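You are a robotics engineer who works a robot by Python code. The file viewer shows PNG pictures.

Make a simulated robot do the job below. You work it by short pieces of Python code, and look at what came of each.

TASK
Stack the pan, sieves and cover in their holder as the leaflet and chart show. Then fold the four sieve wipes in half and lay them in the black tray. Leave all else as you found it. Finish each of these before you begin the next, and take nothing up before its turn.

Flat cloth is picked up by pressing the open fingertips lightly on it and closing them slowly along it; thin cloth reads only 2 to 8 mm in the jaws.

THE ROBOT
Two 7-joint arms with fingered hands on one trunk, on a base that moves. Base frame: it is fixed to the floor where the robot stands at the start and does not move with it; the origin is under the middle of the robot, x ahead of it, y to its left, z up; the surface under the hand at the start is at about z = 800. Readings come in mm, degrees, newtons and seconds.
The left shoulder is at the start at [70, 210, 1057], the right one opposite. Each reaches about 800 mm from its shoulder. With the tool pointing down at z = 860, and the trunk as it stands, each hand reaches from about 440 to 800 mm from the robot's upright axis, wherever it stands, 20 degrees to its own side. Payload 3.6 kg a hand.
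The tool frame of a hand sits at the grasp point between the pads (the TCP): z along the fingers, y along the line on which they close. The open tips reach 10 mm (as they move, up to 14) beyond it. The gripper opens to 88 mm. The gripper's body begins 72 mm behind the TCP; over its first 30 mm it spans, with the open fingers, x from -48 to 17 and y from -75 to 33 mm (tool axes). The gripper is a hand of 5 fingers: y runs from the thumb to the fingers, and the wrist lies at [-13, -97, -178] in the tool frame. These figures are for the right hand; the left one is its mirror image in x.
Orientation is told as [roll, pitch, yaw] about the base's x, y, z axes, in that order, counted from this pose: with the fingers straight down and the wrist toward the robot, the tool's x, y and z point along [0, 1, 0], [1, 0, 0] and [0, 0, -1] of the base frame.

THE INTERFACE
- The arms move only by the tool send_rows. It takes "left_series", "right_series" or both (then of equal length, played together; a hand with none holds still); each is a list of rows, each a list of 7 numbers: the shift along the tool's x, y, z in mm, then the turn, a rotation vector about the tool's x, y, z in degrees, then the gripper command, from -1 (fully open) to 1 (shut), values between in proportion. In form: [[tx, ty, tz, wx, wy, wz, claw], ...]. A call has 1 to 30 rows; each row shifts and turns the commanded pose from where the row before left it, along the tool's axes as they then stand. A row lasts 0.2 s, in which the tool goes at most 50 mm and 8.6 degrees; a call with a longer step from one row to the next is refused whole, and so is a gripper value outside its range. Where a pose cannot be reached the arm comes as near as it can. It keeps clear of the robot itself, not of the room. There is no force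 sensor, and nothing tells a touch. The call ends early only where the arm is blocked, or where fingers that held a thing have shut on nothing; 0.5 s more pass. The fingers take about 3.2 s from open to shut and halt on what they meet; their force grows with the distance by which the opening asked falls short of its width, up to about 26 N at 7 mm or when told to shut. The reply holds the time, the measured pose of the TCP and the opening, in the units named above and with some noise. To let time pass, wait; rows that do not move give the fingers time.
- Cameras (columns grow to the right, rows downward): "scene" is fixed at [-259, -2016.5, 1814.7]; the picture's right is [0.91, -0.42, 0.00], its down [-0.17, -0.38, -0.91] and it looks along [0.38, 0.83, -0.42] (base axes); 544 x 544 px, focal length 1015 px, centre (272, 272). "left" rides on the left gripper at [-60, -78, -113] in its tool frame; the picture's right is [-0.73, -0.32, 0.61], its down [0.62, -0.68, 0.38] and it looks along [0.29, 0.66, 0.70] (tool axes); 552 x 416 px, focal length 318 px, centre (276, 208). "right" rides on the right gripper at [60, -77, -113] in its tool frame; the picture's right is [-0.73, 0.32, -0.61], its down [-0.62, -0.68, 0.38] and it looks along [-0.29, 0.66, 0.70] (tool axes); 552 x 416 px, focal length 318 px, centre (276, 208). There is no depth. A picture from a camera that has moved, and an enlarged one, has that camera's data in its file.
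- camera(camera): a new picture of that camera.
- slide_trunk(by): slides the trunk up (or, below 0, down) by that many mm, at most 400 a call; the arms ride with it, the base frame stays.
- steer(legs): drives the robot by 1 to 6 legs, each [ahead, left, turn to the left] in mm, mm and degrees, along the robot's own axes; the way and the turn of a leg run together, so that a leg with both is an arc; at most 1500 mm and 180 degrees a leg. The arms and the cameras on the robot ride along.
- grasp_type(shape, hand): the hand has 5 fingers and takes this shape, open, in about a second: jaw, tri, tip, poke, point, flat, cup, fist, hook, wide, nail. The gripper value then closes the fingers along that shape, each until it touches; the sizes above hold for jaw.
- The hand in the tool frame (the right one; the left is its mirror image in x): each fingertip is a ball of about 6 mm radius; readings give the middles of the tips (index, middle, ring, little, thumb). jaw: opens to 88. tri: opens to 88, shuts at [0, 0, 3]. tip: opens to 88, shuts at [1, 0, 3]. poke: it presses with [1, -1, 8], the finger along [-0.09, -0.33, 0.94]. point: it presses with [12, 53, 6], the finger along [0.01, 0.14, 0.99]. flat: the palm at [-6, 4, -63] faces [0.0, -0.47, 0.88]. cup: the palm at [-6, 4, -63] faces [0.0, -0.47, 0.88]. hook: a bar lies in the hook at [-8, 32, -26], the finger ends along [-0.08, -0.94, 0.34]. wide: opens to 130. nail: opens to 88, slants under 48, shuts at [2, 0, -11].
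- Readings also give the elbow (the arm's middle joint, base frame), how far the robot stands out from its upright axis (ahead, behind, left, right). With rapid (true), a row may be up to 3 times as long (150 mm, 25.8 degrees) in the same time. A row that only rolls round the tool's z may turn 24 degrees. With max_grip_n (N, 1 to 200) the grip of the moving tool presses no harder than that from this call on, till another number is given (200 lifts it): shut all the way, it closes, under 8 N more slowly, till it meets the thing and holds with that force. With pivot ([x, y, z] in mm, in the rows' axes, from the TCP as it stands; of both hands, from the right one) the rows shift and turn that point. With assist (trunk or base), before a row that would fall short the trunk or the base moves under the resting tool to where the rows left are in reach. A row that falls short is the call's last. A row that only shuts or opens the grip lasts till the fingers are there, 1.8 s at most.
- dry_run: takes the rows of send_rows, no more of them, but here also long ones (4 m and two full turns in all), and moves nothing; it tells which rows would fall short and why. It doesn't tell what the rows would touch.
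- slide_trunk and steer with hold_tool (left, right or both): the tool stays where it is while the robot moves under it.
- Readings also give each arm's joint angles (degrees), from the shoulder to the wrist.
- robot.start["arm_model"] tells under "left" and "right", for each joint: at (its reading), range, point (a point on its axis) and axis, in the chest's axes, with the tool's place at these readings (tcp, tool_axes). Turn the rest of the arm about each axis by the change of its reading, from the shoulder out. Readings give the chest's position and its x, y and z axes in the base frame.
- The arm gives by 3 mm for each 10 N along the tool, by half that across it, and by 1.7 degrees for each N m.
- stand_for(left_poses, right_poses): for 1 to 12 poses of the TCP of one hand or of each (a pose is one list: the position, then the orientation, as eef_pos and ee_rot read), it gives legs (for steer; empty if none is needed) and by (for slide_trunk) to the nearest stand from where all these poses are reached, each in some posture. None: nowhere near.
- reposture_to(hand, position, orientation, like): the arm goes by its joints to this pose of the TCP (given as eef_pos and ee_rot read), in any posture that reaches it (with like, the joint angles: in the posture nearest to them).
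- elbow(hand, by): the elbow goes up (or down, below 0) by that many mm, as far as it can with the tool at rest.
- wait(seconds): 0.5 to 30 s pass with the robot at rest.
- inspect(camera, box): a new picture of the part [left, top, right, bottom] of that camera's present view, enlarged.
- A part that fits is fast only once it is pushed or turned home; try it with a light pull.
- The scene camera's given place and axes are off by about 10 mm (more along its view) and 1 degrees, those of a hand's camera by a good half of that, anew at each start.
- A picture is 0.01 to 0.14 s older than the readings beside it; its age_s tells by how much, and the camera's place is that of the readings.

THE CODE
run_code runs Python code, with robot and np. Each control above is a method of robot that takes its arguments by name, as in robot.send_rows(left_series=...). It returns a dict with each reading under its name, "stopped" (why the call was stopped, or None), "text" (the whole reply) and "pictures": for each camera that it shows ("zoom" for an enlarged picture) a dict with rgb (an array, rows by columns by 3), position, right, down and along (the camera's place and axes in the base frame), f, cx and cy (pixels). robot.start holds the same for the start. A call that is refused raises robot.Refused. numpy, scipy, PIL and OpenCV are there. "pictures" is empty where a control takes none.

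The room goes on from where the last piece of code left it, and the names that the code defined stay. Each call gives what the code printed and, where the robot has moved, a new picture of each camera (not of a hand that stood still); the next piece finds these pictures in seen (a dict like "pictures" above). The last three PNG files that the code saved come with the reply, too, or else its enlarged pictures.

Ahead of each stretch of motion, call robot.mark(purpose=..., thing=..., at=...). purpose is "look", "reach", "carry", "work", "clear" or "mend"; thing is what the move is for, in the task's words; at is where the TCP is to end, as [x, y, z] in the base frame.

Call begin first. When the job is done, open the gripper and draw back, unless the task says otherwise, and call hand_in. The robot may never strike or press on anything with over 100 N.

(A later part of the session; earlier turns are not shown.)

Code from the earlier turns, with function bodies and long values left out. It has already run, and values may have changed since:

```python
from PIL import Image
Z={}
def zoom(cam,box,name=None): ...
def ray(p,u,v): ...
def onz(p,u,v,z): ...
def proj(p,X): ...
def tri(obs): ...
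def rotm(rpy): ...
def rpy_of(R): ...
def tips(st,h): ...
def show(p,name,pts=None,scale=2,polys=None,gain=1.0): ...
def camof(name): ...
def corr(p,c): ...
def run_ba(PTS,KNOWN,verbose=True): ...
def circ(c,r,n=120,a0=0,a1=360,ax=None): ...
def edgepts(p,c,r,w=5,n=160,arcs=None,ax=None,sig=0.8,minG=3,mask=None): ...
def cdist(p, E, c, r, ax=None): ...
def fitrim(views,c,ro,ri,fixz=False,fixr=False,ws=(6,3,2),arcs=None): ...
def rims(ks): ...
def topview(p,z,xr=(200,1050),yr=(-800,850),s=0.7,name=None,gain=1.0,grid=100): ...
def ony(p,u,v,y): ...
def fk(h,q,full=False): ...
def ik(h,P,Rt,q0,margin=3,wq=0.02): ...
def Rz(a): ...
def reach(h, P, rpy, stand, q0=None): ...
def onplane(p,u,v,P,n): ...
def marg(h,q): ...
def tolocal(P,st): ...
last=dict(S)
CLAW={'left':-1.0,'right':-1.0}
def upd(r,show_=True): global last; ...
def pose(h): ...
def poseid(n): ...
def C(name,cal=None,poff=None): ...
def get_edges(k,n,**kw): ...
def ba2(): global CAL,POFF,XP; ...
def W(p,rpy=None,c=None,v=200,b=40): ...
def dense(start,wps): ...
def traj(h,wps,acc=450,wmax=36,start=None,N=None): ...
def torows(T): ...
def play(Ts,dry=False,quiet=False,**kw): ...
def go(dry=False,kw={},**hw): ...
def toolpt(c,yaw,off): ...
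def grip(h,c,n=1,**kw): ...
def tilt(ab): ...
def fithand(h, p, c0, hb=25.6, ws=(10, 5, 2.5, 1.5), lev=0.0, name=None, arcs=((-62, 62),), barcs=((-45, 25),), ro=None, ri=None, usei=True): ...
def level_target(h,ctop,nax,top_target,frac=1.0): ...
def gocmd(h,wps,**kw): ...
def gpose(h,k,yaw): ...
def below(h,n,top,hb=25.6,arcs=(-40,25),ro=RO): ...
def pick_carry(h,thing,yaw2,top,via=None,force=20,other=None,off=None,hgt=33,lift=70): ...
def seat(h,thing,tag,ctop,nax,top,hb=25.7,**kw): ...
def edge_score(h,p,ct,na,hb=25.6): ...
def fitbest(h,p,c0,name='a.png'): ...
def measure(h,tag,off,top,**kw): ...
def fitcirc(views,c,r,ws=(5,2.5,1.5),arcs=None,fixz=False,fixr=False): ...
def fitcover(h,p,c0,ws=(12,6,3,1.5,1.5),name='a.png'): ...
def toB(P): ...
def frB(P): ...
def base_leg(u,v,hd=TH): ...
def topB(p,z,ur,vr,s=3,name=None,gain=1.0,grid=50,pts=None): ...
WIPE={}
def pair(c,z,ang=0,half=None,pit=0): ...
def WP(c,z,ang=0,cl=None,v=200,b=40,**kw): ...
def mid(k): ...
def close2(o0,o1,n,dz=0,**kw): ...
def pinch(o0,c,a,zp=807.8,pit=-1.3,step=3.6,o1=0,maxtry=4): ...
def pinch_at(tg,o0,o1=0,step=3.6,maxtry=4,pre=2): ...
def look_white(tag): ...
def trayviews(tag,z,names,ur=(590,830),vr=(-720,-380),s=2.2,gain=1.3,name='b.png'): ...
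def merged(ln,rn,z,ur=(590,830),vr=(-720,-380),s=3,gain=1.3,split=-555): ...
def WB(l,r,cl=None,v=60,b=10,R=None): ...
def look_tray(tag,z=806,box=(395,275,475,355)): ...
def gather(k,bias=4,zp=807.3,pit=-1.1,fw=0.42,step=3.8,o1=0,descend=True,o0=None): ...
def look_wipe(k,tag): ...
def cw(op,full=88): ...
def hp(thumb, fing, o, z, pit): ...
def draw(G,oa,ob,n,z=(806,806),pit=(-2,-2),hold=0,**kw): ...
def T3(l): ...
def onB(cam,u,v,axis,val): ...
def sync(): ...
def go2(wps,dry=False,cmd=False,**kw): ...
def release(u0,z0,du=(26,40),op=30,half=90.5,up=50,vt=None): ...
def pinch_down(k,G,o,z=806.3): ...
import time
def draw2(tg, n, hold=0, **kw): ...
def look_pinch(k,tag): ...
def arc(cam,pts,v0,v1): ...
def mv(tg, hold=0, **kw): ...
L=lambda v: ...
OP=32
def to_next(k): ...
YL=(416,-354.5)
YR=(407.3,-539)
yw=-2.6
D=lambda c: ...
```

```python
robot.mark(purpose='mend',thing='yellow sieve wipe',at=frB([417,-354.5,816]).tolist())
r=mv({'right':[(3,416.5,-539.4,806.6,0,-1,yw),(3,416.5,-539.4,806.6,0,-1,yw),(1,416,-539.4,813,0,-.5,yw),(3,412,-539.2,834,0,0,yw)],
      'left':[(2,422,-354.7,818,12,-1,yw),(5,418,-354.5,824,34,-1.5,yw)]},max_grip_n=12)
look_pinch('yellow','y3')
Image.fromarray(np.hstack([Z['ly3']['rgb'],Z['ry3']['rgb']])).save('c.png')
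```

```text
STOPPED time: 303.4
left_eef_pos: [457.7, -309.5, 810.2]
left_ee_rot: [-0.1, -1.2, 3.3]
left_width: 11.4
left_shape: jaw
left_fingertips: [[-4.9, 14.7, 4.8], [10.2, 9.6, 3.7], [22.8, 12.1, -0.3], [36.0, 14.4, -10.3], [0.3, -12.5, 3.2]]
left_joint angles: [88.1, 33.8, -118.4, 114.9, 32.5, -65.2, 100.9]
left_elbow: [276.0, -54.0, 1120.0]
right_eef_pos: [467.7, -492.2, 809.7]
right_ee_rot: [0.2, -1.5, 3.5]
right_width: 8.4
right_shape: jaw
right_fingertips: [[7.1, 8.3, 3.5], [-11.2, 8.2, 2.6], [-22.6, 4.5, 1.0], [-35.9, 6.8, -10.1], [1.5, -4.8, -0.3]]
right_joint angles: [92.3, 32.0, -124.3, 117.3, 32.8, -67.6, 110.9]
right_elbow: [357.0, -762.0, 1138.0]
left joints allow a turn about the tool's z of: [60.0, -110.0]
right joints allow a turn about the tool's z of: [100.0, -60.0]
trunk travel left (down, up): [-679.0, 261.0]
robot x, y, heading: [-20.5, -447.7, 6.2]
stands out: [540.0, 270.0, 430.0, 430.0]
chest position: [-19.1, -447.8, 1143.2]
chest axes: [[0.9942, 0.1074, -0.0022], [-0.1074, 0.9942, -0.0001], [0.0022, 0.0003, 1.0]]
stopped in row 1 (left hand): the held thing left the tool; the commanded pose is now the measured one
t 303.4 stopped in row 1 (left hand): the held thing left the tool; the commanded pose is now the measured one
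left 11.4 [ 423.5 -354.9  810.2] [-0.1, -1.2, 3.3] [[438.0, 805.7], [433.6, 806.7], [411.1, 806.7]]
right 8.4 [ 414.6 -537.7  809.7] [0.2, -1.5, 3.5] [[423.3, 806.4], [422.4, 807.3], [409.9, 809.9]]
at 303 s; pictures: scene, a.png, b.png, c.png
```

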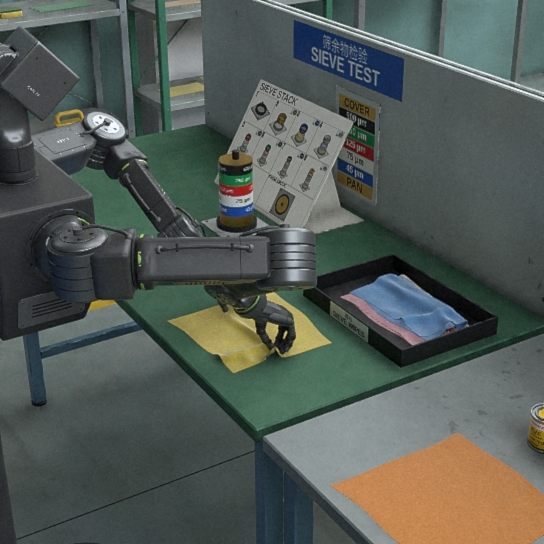

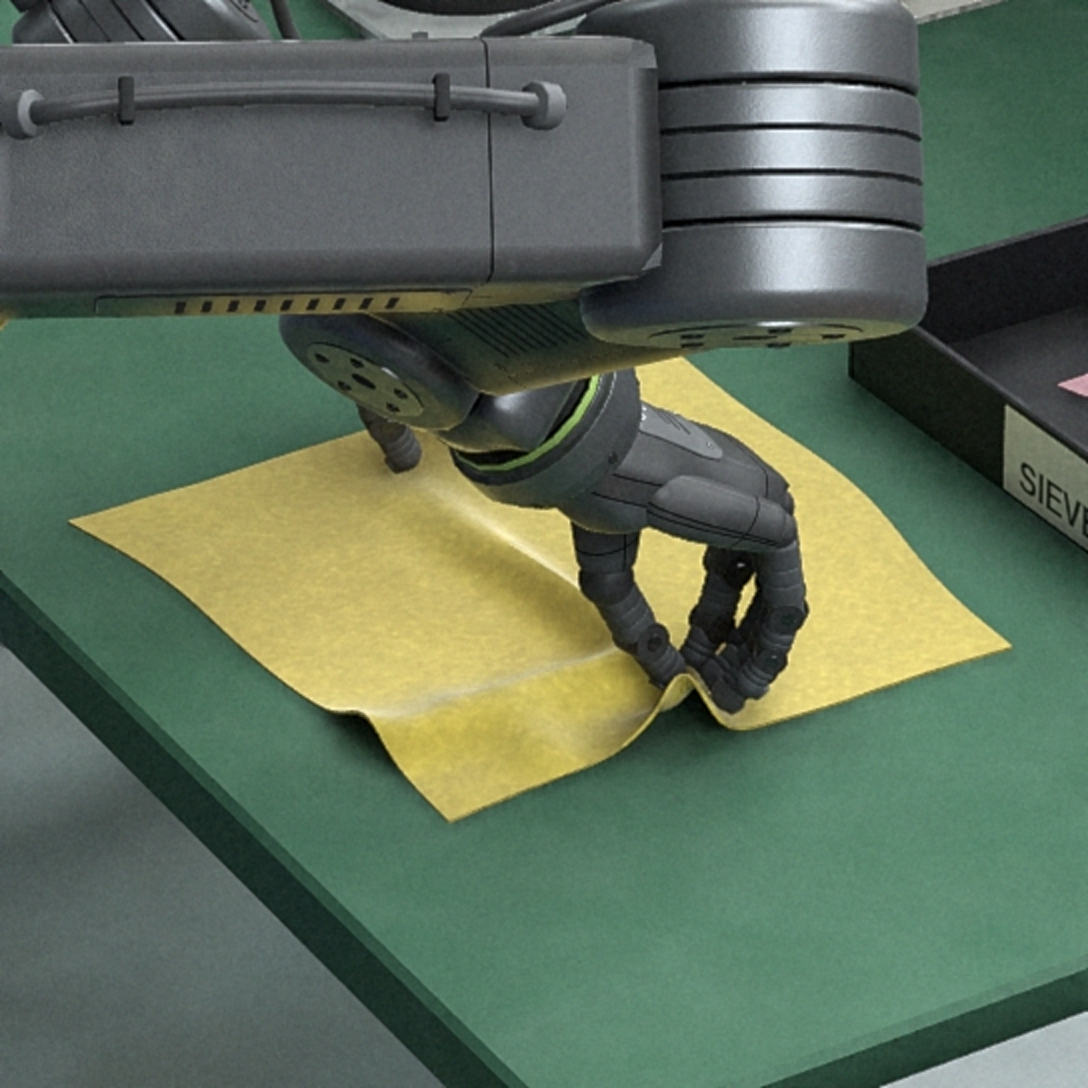

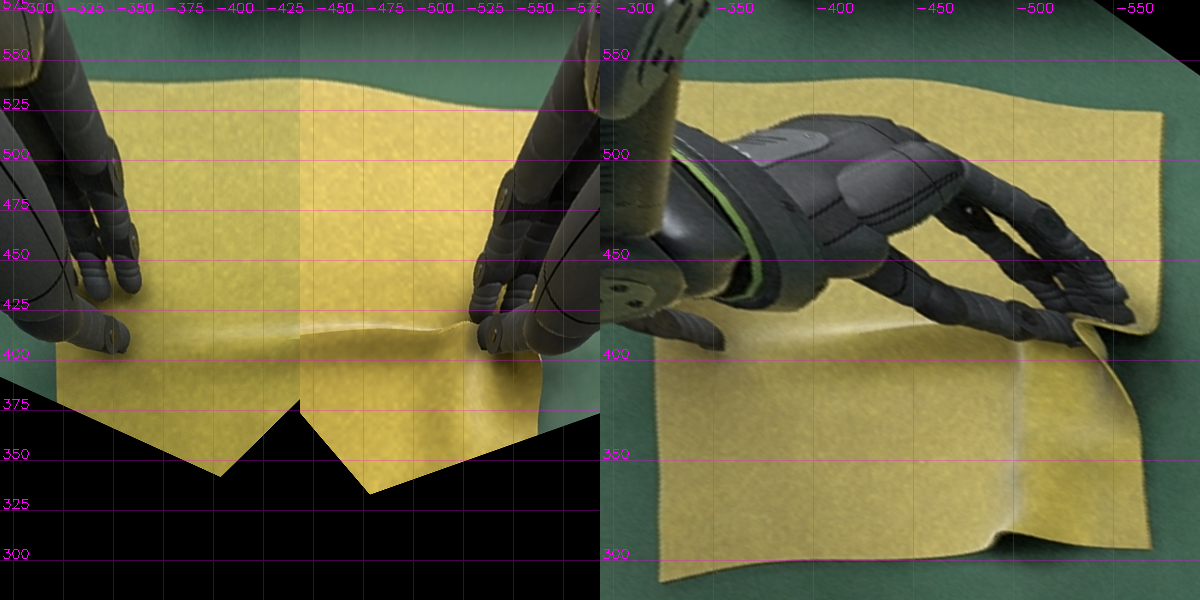

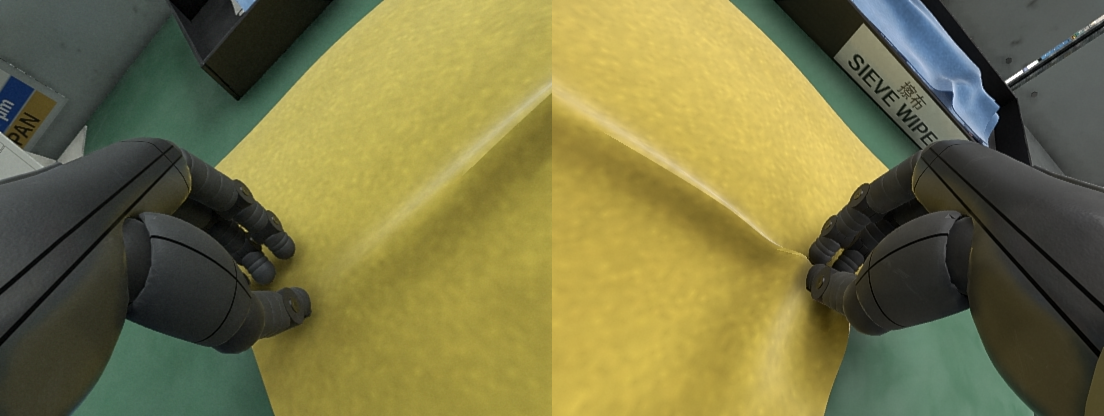

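```python
sync();CLAW['left']=cw(12);CLAW['right']=cw(8)
r=mv({'right':[(2,416,-538.2,808.2,0,-1,yw),(3,416,-538.2,808.2,0,-1,yw),(1,416,-538.2,814,0,-.5,yw),(3,412,-538.2,834,0,0,yw)],
      'left':[(2,422,-354.7,818,20,-1,yw),(5,418,-354.5,824,34,-1.5,yw)]},max_grip_n=12)
look_pinch('yellow','y4')
Image.fromarray(np.hstack([Z['ly4']['rgb'],Z['ry4']['rgb']])).save('c.png')
```

```text
t 305.7 None
left 32.8 [ 417.3 -355.1  822.7] [0.0, -1.5, 3.3] [[439.9, 819.8], [440.8, 819.8], [393.9, 819.5]]
right 3.2 [ 411.5 -538.7  833. ] [0.2, -0.1, 3.4] [[419.1, 830.2], [417.1, 830.8], [409.4, 831.8]]
at 306 s; pictures: scene, right, left, a.png, b.png, c.png
```

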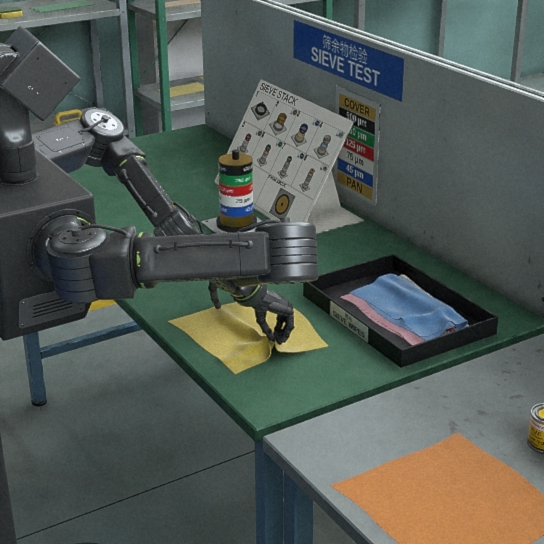

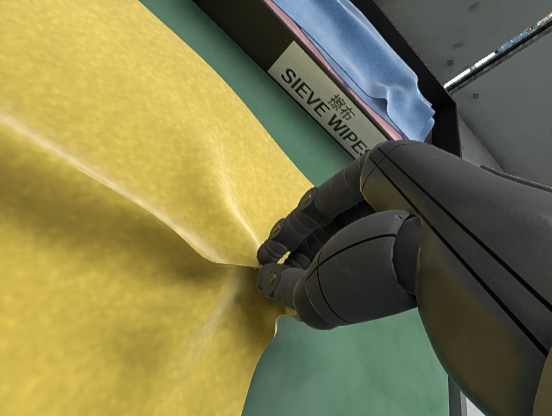

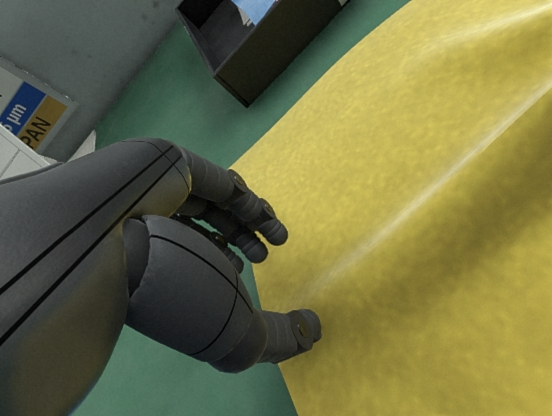

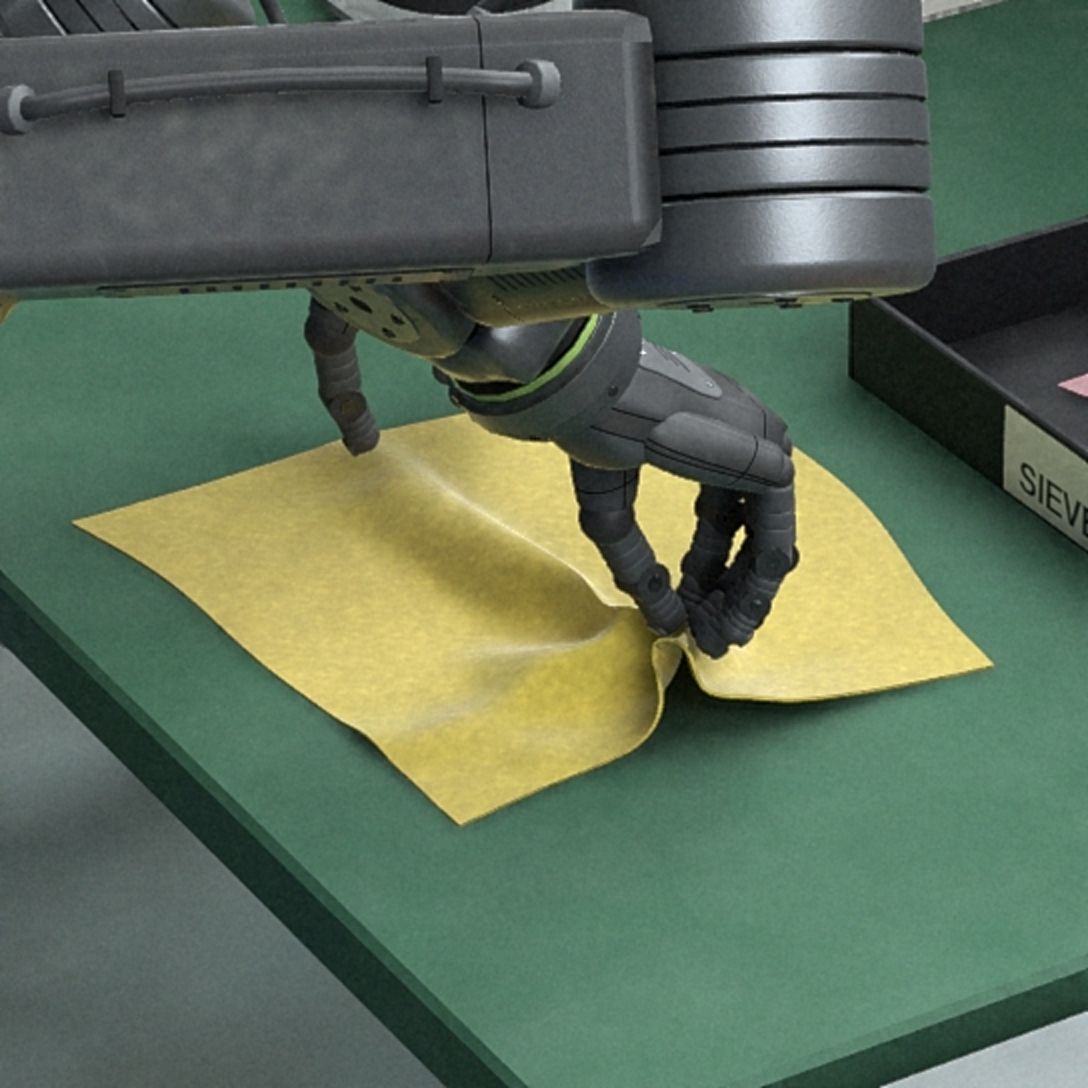

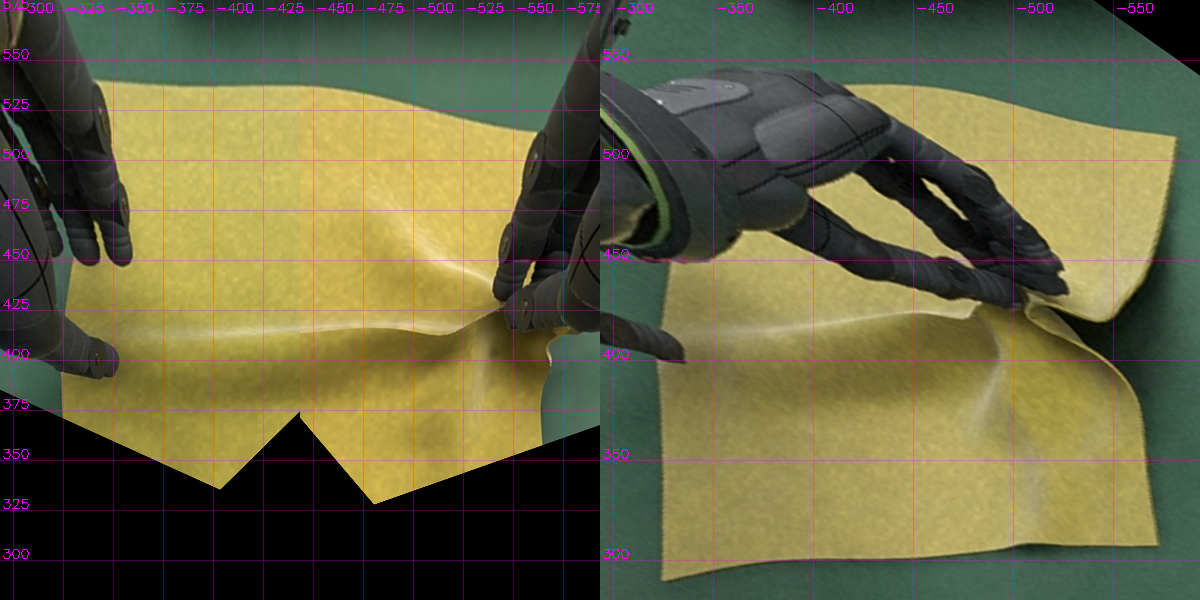

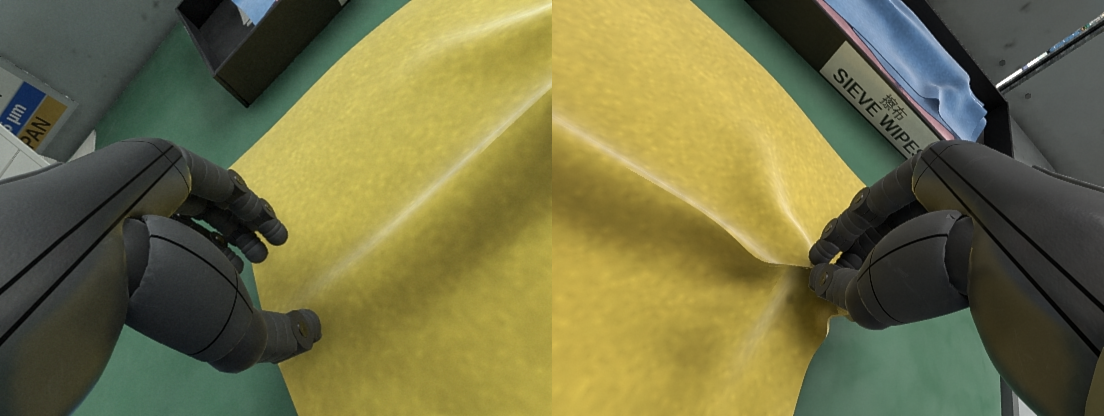

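```python
r=mv({'left':[(2,420,-355,814,34,-4,yw),(1,420,-355,807.8,34,-4,yw),(6,436,-355.7,807.8,30,-4,yw)]},hold=1,max_grip_n=12)
look_pinch('yellow','y5')
Image.fromarray(np.hstack([Z['ly5']['rgb'],Z['lz1']['rgb']])).save('c.png')
```

```text
t 308.6 None
left 26.4 [ 436.3 -356.3  810.3] [0.0, -4.0, 3.2] [[456.0, 808.2], [457.4, 807.6], [419.3, 807.6]]
right 2.8 [ 411.3 -538.9  833. ] [0.2, 0.0, 3.4] [[419.9, 829.0], [416.9, 830.8], [409.2, 831.8]]
at 309 s; pictures: scene, left, a.png, b.png, c.png
```

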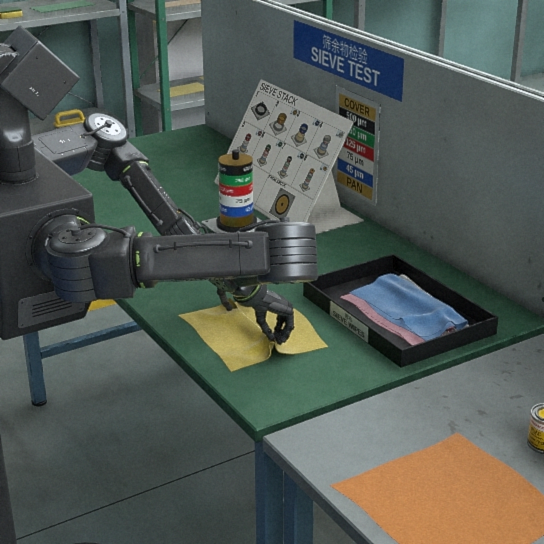

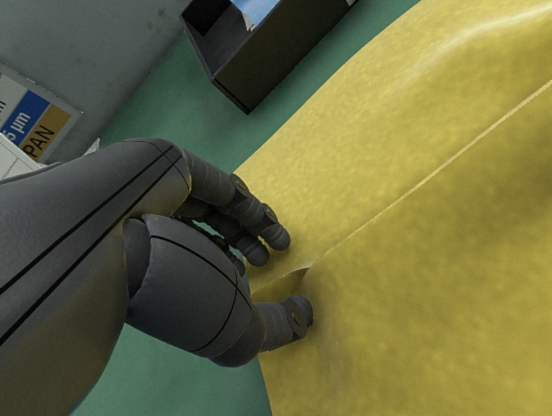

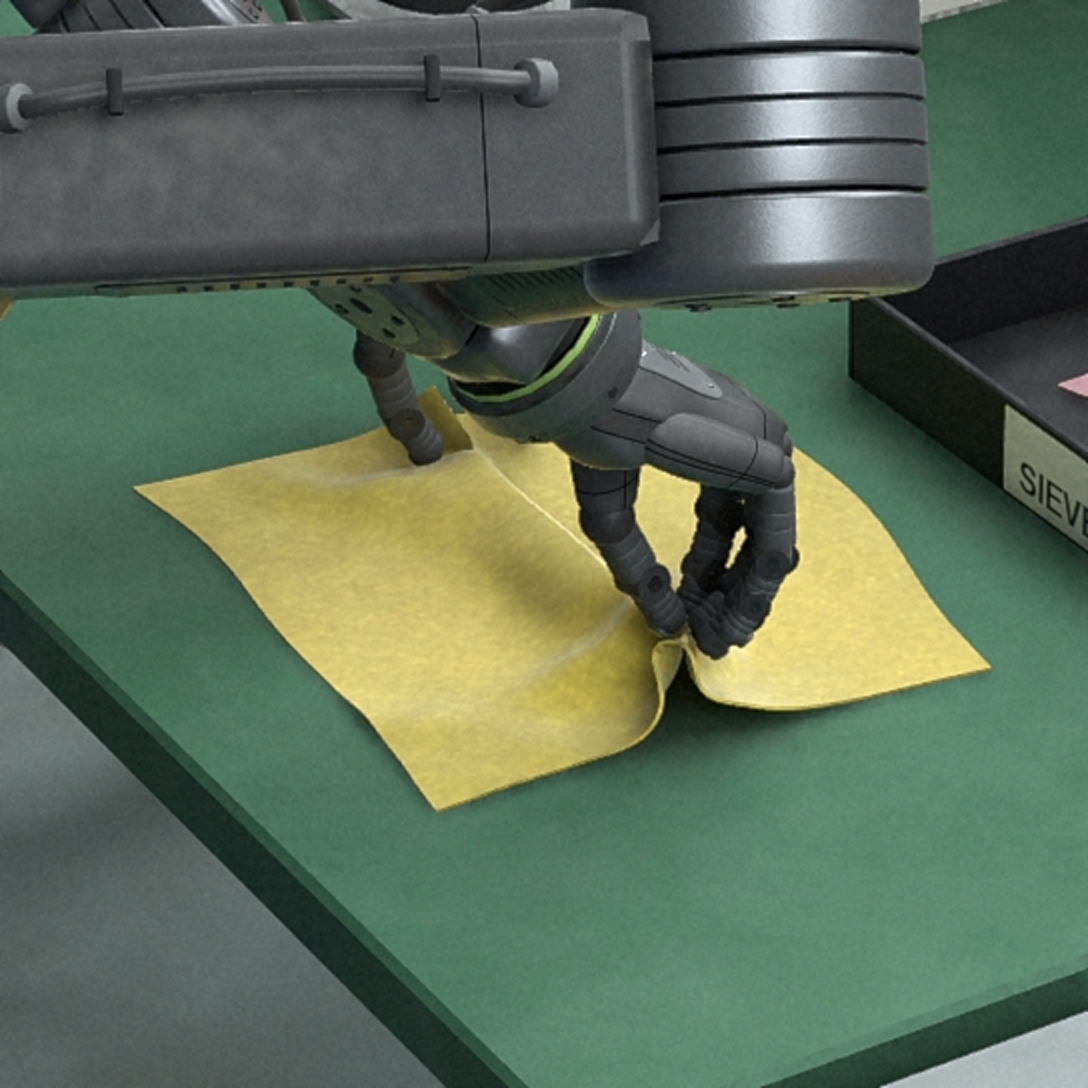

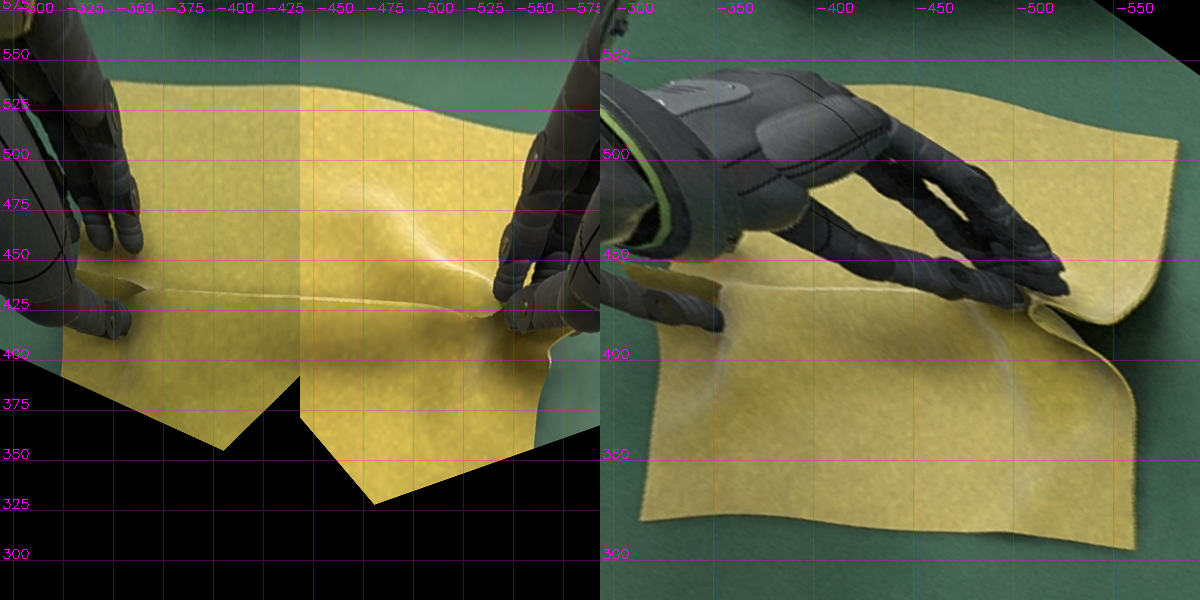

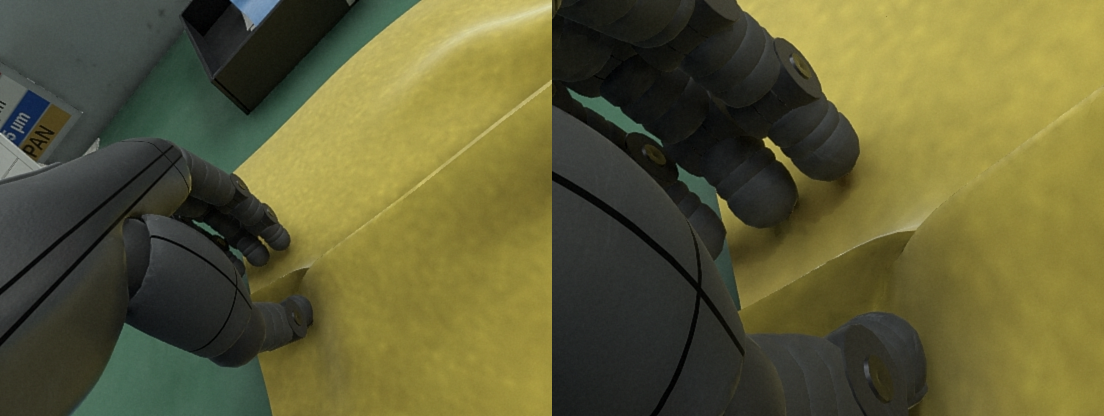

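```python
robot.mark(purpose='work',thing='yellow sieve wipe',at=frB([431,-355.5,808]).tolist())
r=mv({'left':[(5,430,-355.5,807.8,12,-3,yw),(3,431,-355.5,807.8,0,-2,yw)]},hold=3,max_grip_n=12)
zoom('left',[210,190,350,330],'lz1');show(C('lz1'),'c.png',gain=1.4)
if not r['stopped']:
    r=mv({'left':[(1,431,-355.5,813,0,-1.5,yw),(4,424,-355.5,845,0,0,yw)],'right':[(1,412,-538.2,834,0,0,yw),(4,415,-538.2,845,0,0,yw)]})
time.sleep(.5);look_wipe('yellow','y6')
```

```text
t 311.5 None
left 5.6 [ 430.9 -356.1  809.1] [-0.1, -2.4, 3.2] [[439.3, 806.3], [438.0, 807.2], [427.4, 808.4]]
right 2.8 [ 411.2 -538.9  833.1] [0.2, 0.0, 3.4] [[419.8, 829.1], [416.8, 830.9], [409.1, 831.9]]
t 313.2 None
left 4.2 [ 423.1 -355.6  843.5] [0.0, 0.0, 3.3] [[430.4, 840.2], [431.3, 841.3], [418.5, 842.9]]
right 2.8 [ 414.4 -538.8  844.5] [0.2, 0.0, 3.4] [[423.0, 840.5], [420.0, 842.3], [412.3, 843.3]]
at 313 s; pictures: scene, right, left, c.png, a.png, b.png
```

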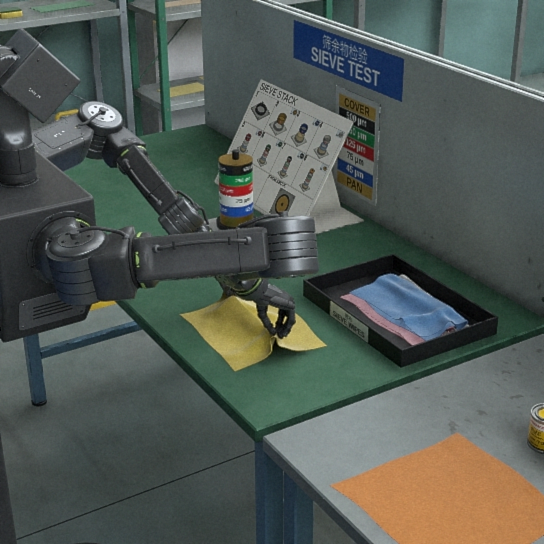

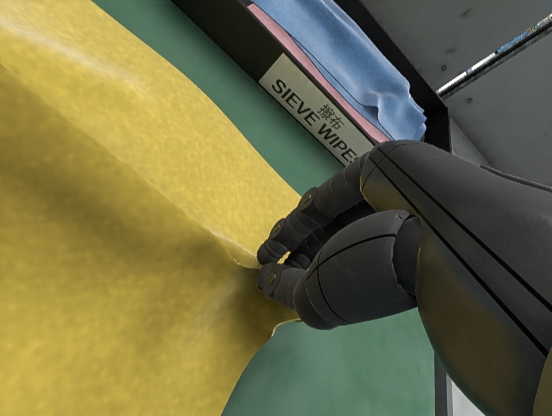

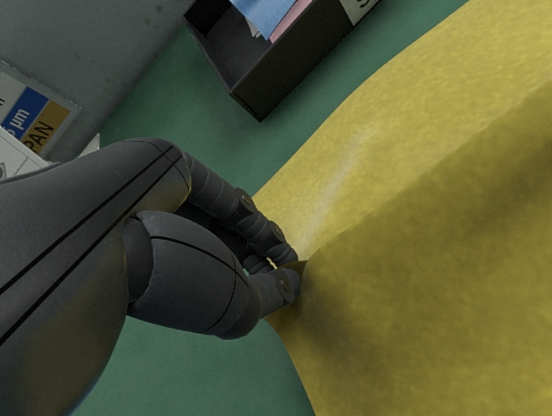

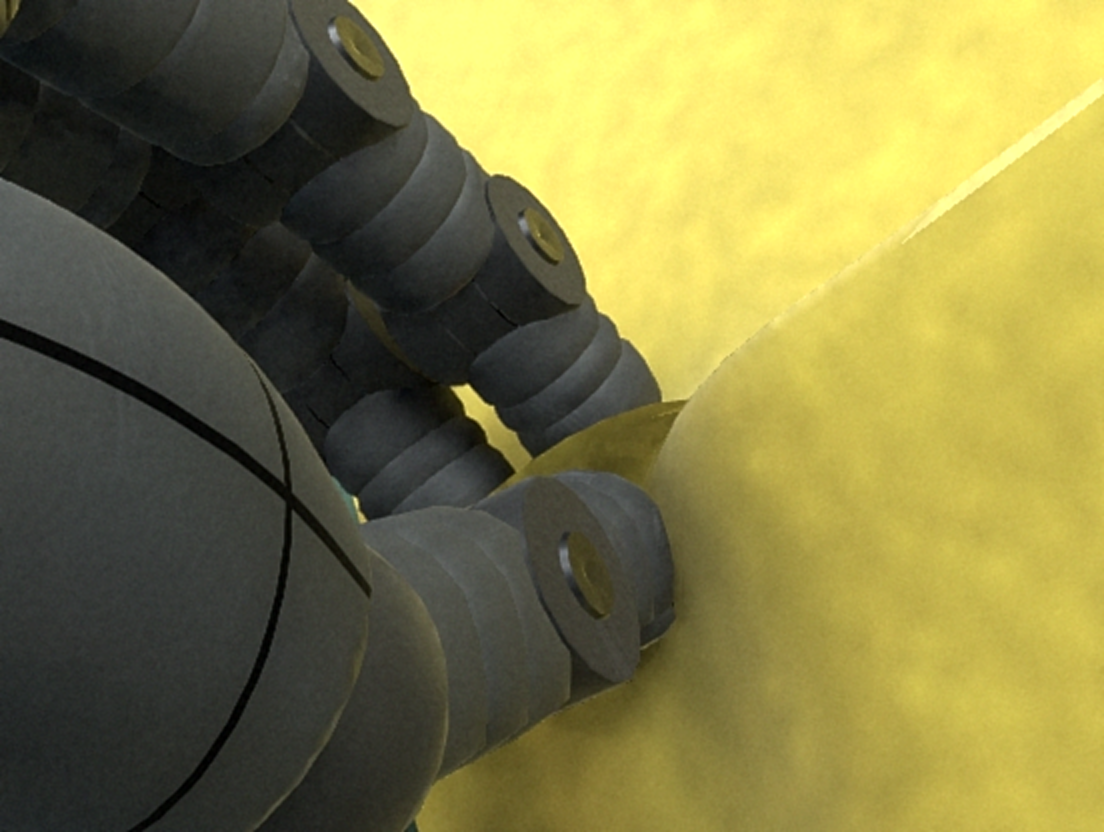

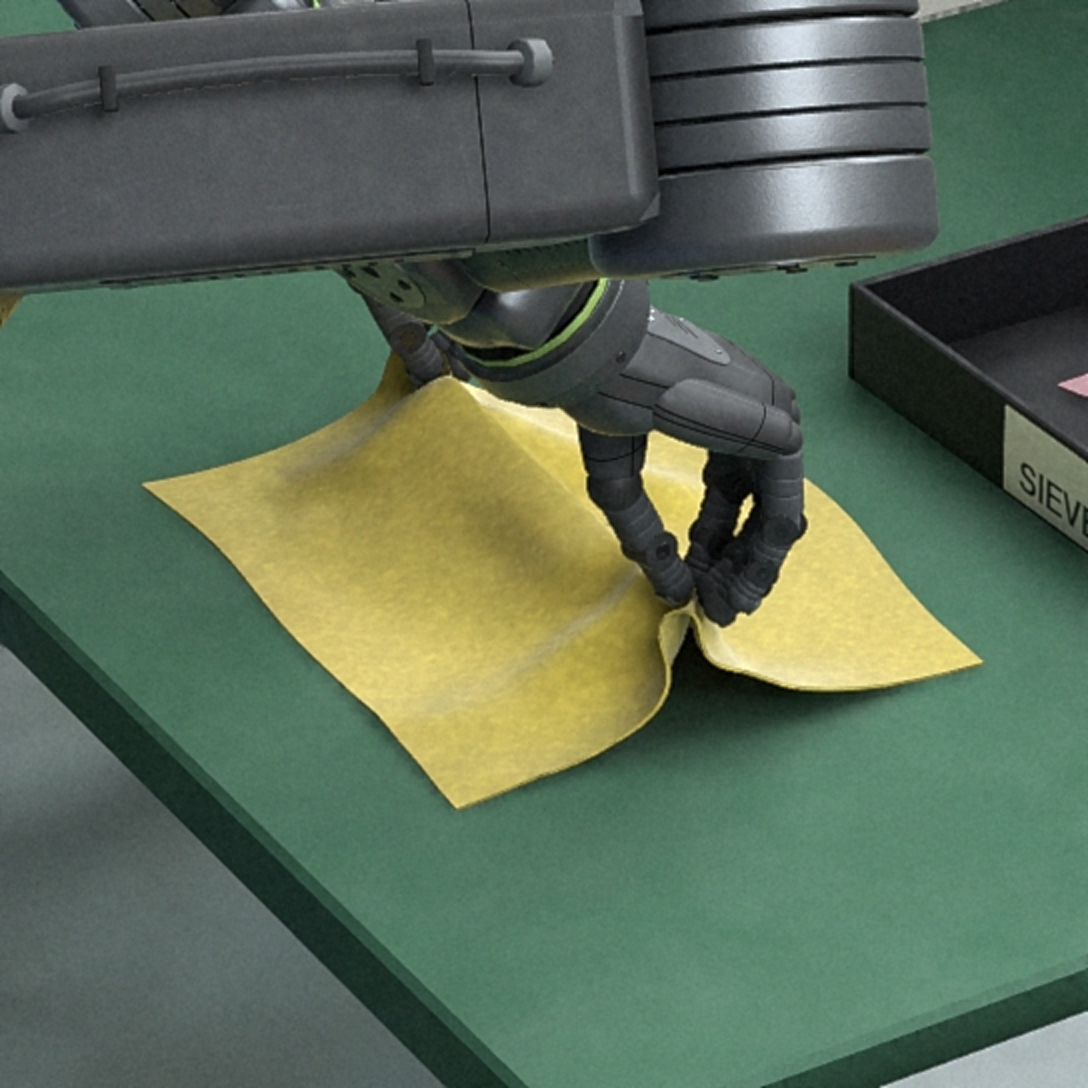

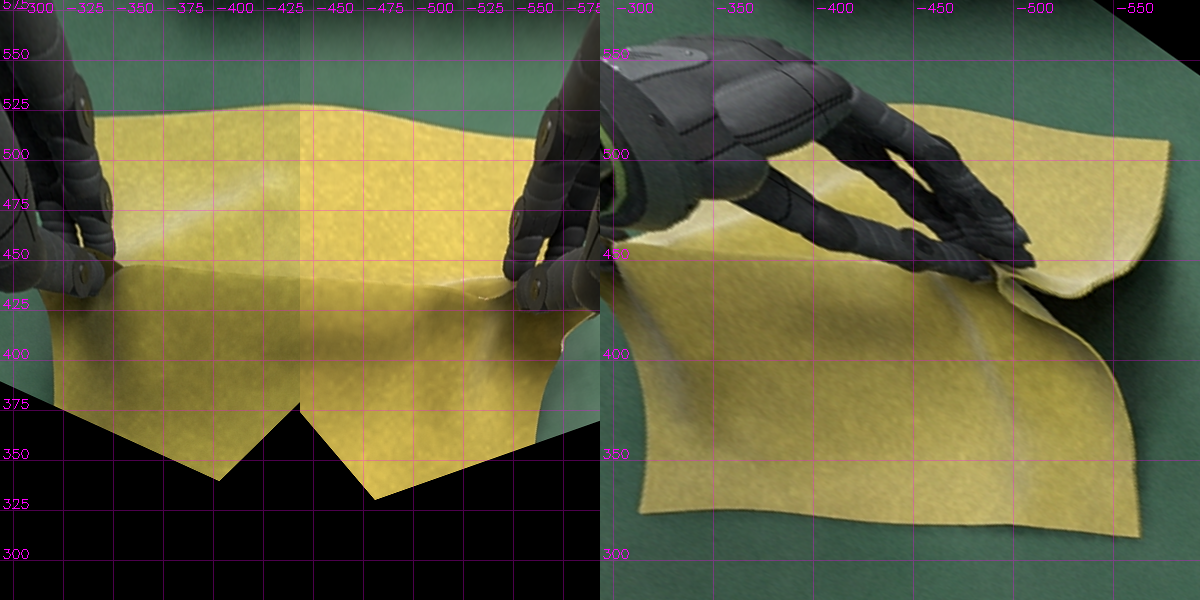

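```python
robot.mark(purpose='work',thing='yellow sieve wipe',at=frB([440,-447,980]).tolist())
sync();kw=dict(half=92)
wps=[WP([419,-447.2],915,-2,1,80,20,**kw),WP([440,-447.2],980,0,1,100,**kw)]
r=go2(wps,dry=True,acc=200);assert 'every row is in reach' in r['text']
r=go2(wps,acc=200)
time.sleep(.8)
for h in('left','right'): Z[h[0]+'y7']=robot.camera(camera=h)['pictures'][h]
zoom('scene',[170,200,330,360],'sy7');show(C('sy7'),'a.png',gain=1.3)
```

```text
dry 11 every row is in reach
left fingertips at the last pose, as now bent (base frame): [[483.0, -311.0, 977.0], [481.0, -298.0, 978.0], [475.0, -284.0, 980.0], [475.0, -272.0, 990.0], [471.0, -309.0, 979.0]]
right fingertips at the last pose, as now bent (base frame): [[501.0, -485.0, 976.0], [500.0, -499.0, 978.0], [498.0, -514.0, 980.0], [500.0, -526.0, 990.0], [490.0, -491.0, 979.0]]
t 315.8 stopped None
  left [474.5, -308.4, 980.2] [-0.1, 0.2, 5.7] w 4.0 q [111.5, 36.1, -111.4, 118.4, 63.1, -70.0, 89.1]
  right [493.1, -491.2, 979.8] [-0.3, 0.1, 5.7] w 2.8 q [113.9, 37.2, -114.3, 119.4, 63.3, -68.9, 89.9]
  base [-20.5, -447.7, 6.2] chest [-18.2, -447.9, 1143.6]
at 317 s; pictures: scene, right, left, a.png
```

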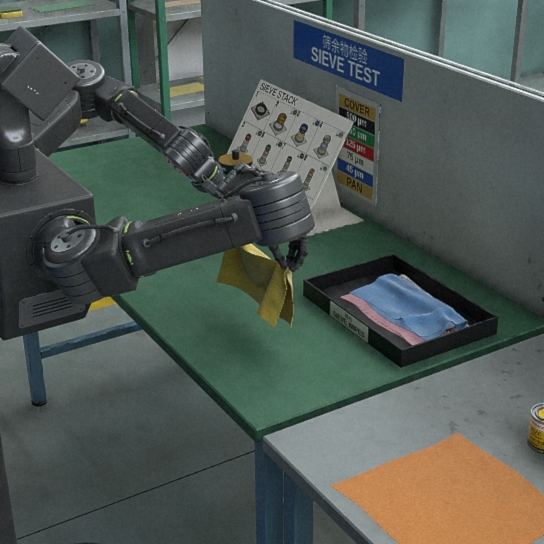

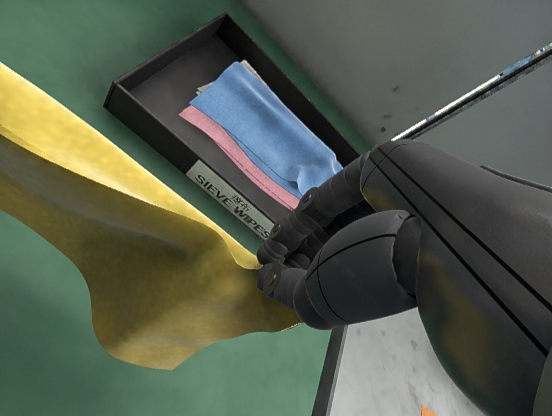

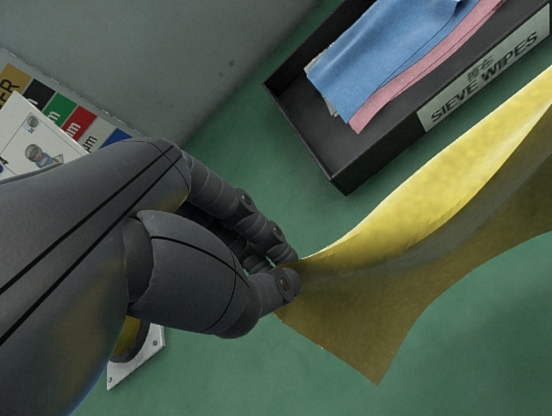

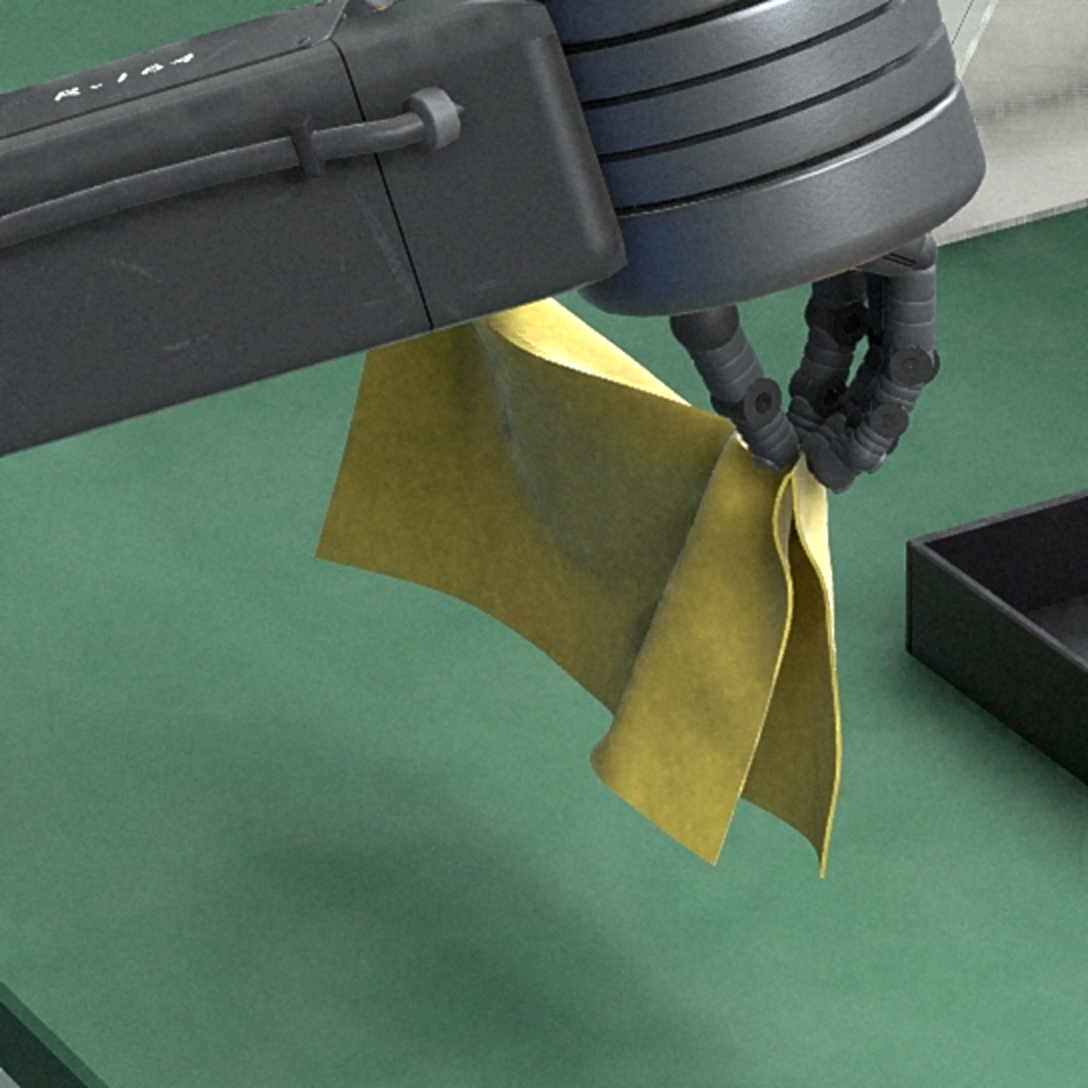

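```python
cs=C('sy7')
for nm,l in (('near R',[(cs,715/2,865/2),(C('ry7'),172,371)]),('near L',[(cs,316/2,556/2),(C('ly7'),377,387)]),('flute',[(cs,592/2,760/2),(C('ry7'),103,349)])):
    x,e=tri(l);print(nm,toB(x).round(1),e)
for vv in(-560,-570,-580):print('far R',onB(cs,823/2,879/2,1,vv))
for h in('left','right'): print(toB(pose(h)[0]))
```

```text
near R [ 404.  -556.7  864.5] [0.5 0.5]
near L [ 402.6 -329.5  862.7] [0.3 0.3]
flute [ 393.3 -508.8  878.7] [0.3 0.3]
far R [ 438.1 -560.   851.3]
far R [ 431.7 -570.   858.1]
far R [ 425.3 -580.   865. ]
[ 440.3 -355.5  980.2]
[ 440.  -539.3  979.8]
at 317 s; pictures: none, as the robot has not moved
```

```python
VT=-556;kw=dict(half=92)
robot.mark(purpose='carry',thing='yellow sieve wipe',at=frB([735,VT,843]).tolist())
lg=base_leg(35,-551);print(lg)
r=upd(robot.steer(legs=[lg]));sync()
for h in('left','right'): print(h,toB(r[h+'_eef_pos']),r[h+'_width'])
assert not r['stopped']
wps=[WP([640,VT],970,0,1,100,15,**kw),WP([638,VT],943,0,1,60,8,**kw),WP([625,VT],924,0,1,50,8,**kw),WP([642,VT],897,0,1,60,12,**kw),WP([682,VT],866,0,1,70,15,**kw),WP([712,VT],849,0,1,60,10,**kw),WP([738,VT],843,0,1,50,**kw)]
r=go2(wps,dry=True,acc=220);assert 'every row is in reach' in r['text']
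r=go2(wps,acc=220)
time.sleep(.6);look_tray('y8',z=816,box=(375,265,475,365))
```

```text
[101.1, -108.0, 0]
t 318.7 stopped None
  left [585.7, -404.0, 980.5] [-0.1, 0.1, 5.7] w 4.0 q [111.5, 36.1, -111.4, 118.5, 63.0, -70.0, 89.2]
  right [604.5, -586.5, 980.3] [-0.3, 0.0, 5.7] w 2.8 q [113.9, 37.2, -114.2, 119.4, 63.3, -68.9, 89.9]
  base [92.1, -544.6, 6.1] chest [93.2, -543.4, 1143.6]
left [ 541.1 -462.1  980.5] 4.0
right [ 541.  -645.5  980.3] 2.8
dry 23 every row is in reach
left fingertips at the last pose, as now bent (base frame): [[791.0, -390.0, 840.0], [789.0, -376.0, 841.0], [783.0, -362.0, 843.0], [783.0, -350.0, 853.0], [780.0, -386.0, 842.0]]
right fingertips at the last pose, as now bent (base frame): [[809.0, -563.0, 839.0], [809.0, -577.0, 841.0], [806.0, -592.0, 843.0], [808.0, -604.0, 853.0], [799.0, -569.0, 842.0]]
t 324.5 stopped None
  left [782.7, -386.4, 843.0] [-0.2, 0.2, 5.6] w 4.0 q [87.1, 12.5, -112.1, 53.6, 69.1, -44.5, 57.4]
  right [801.7, -569.0, 843.1] [0.0, 0.2, 5.8] w 2.8 q [88.5, 14.7, -114.5, 55.7, 70.0, -43.5, 58.6]
  base [92.1, -544.6, 6.1] chest [94.8, -543.8, 1143.2]
at 324 s; pictures: scene, right, left, a.png, b.png, c.png
```

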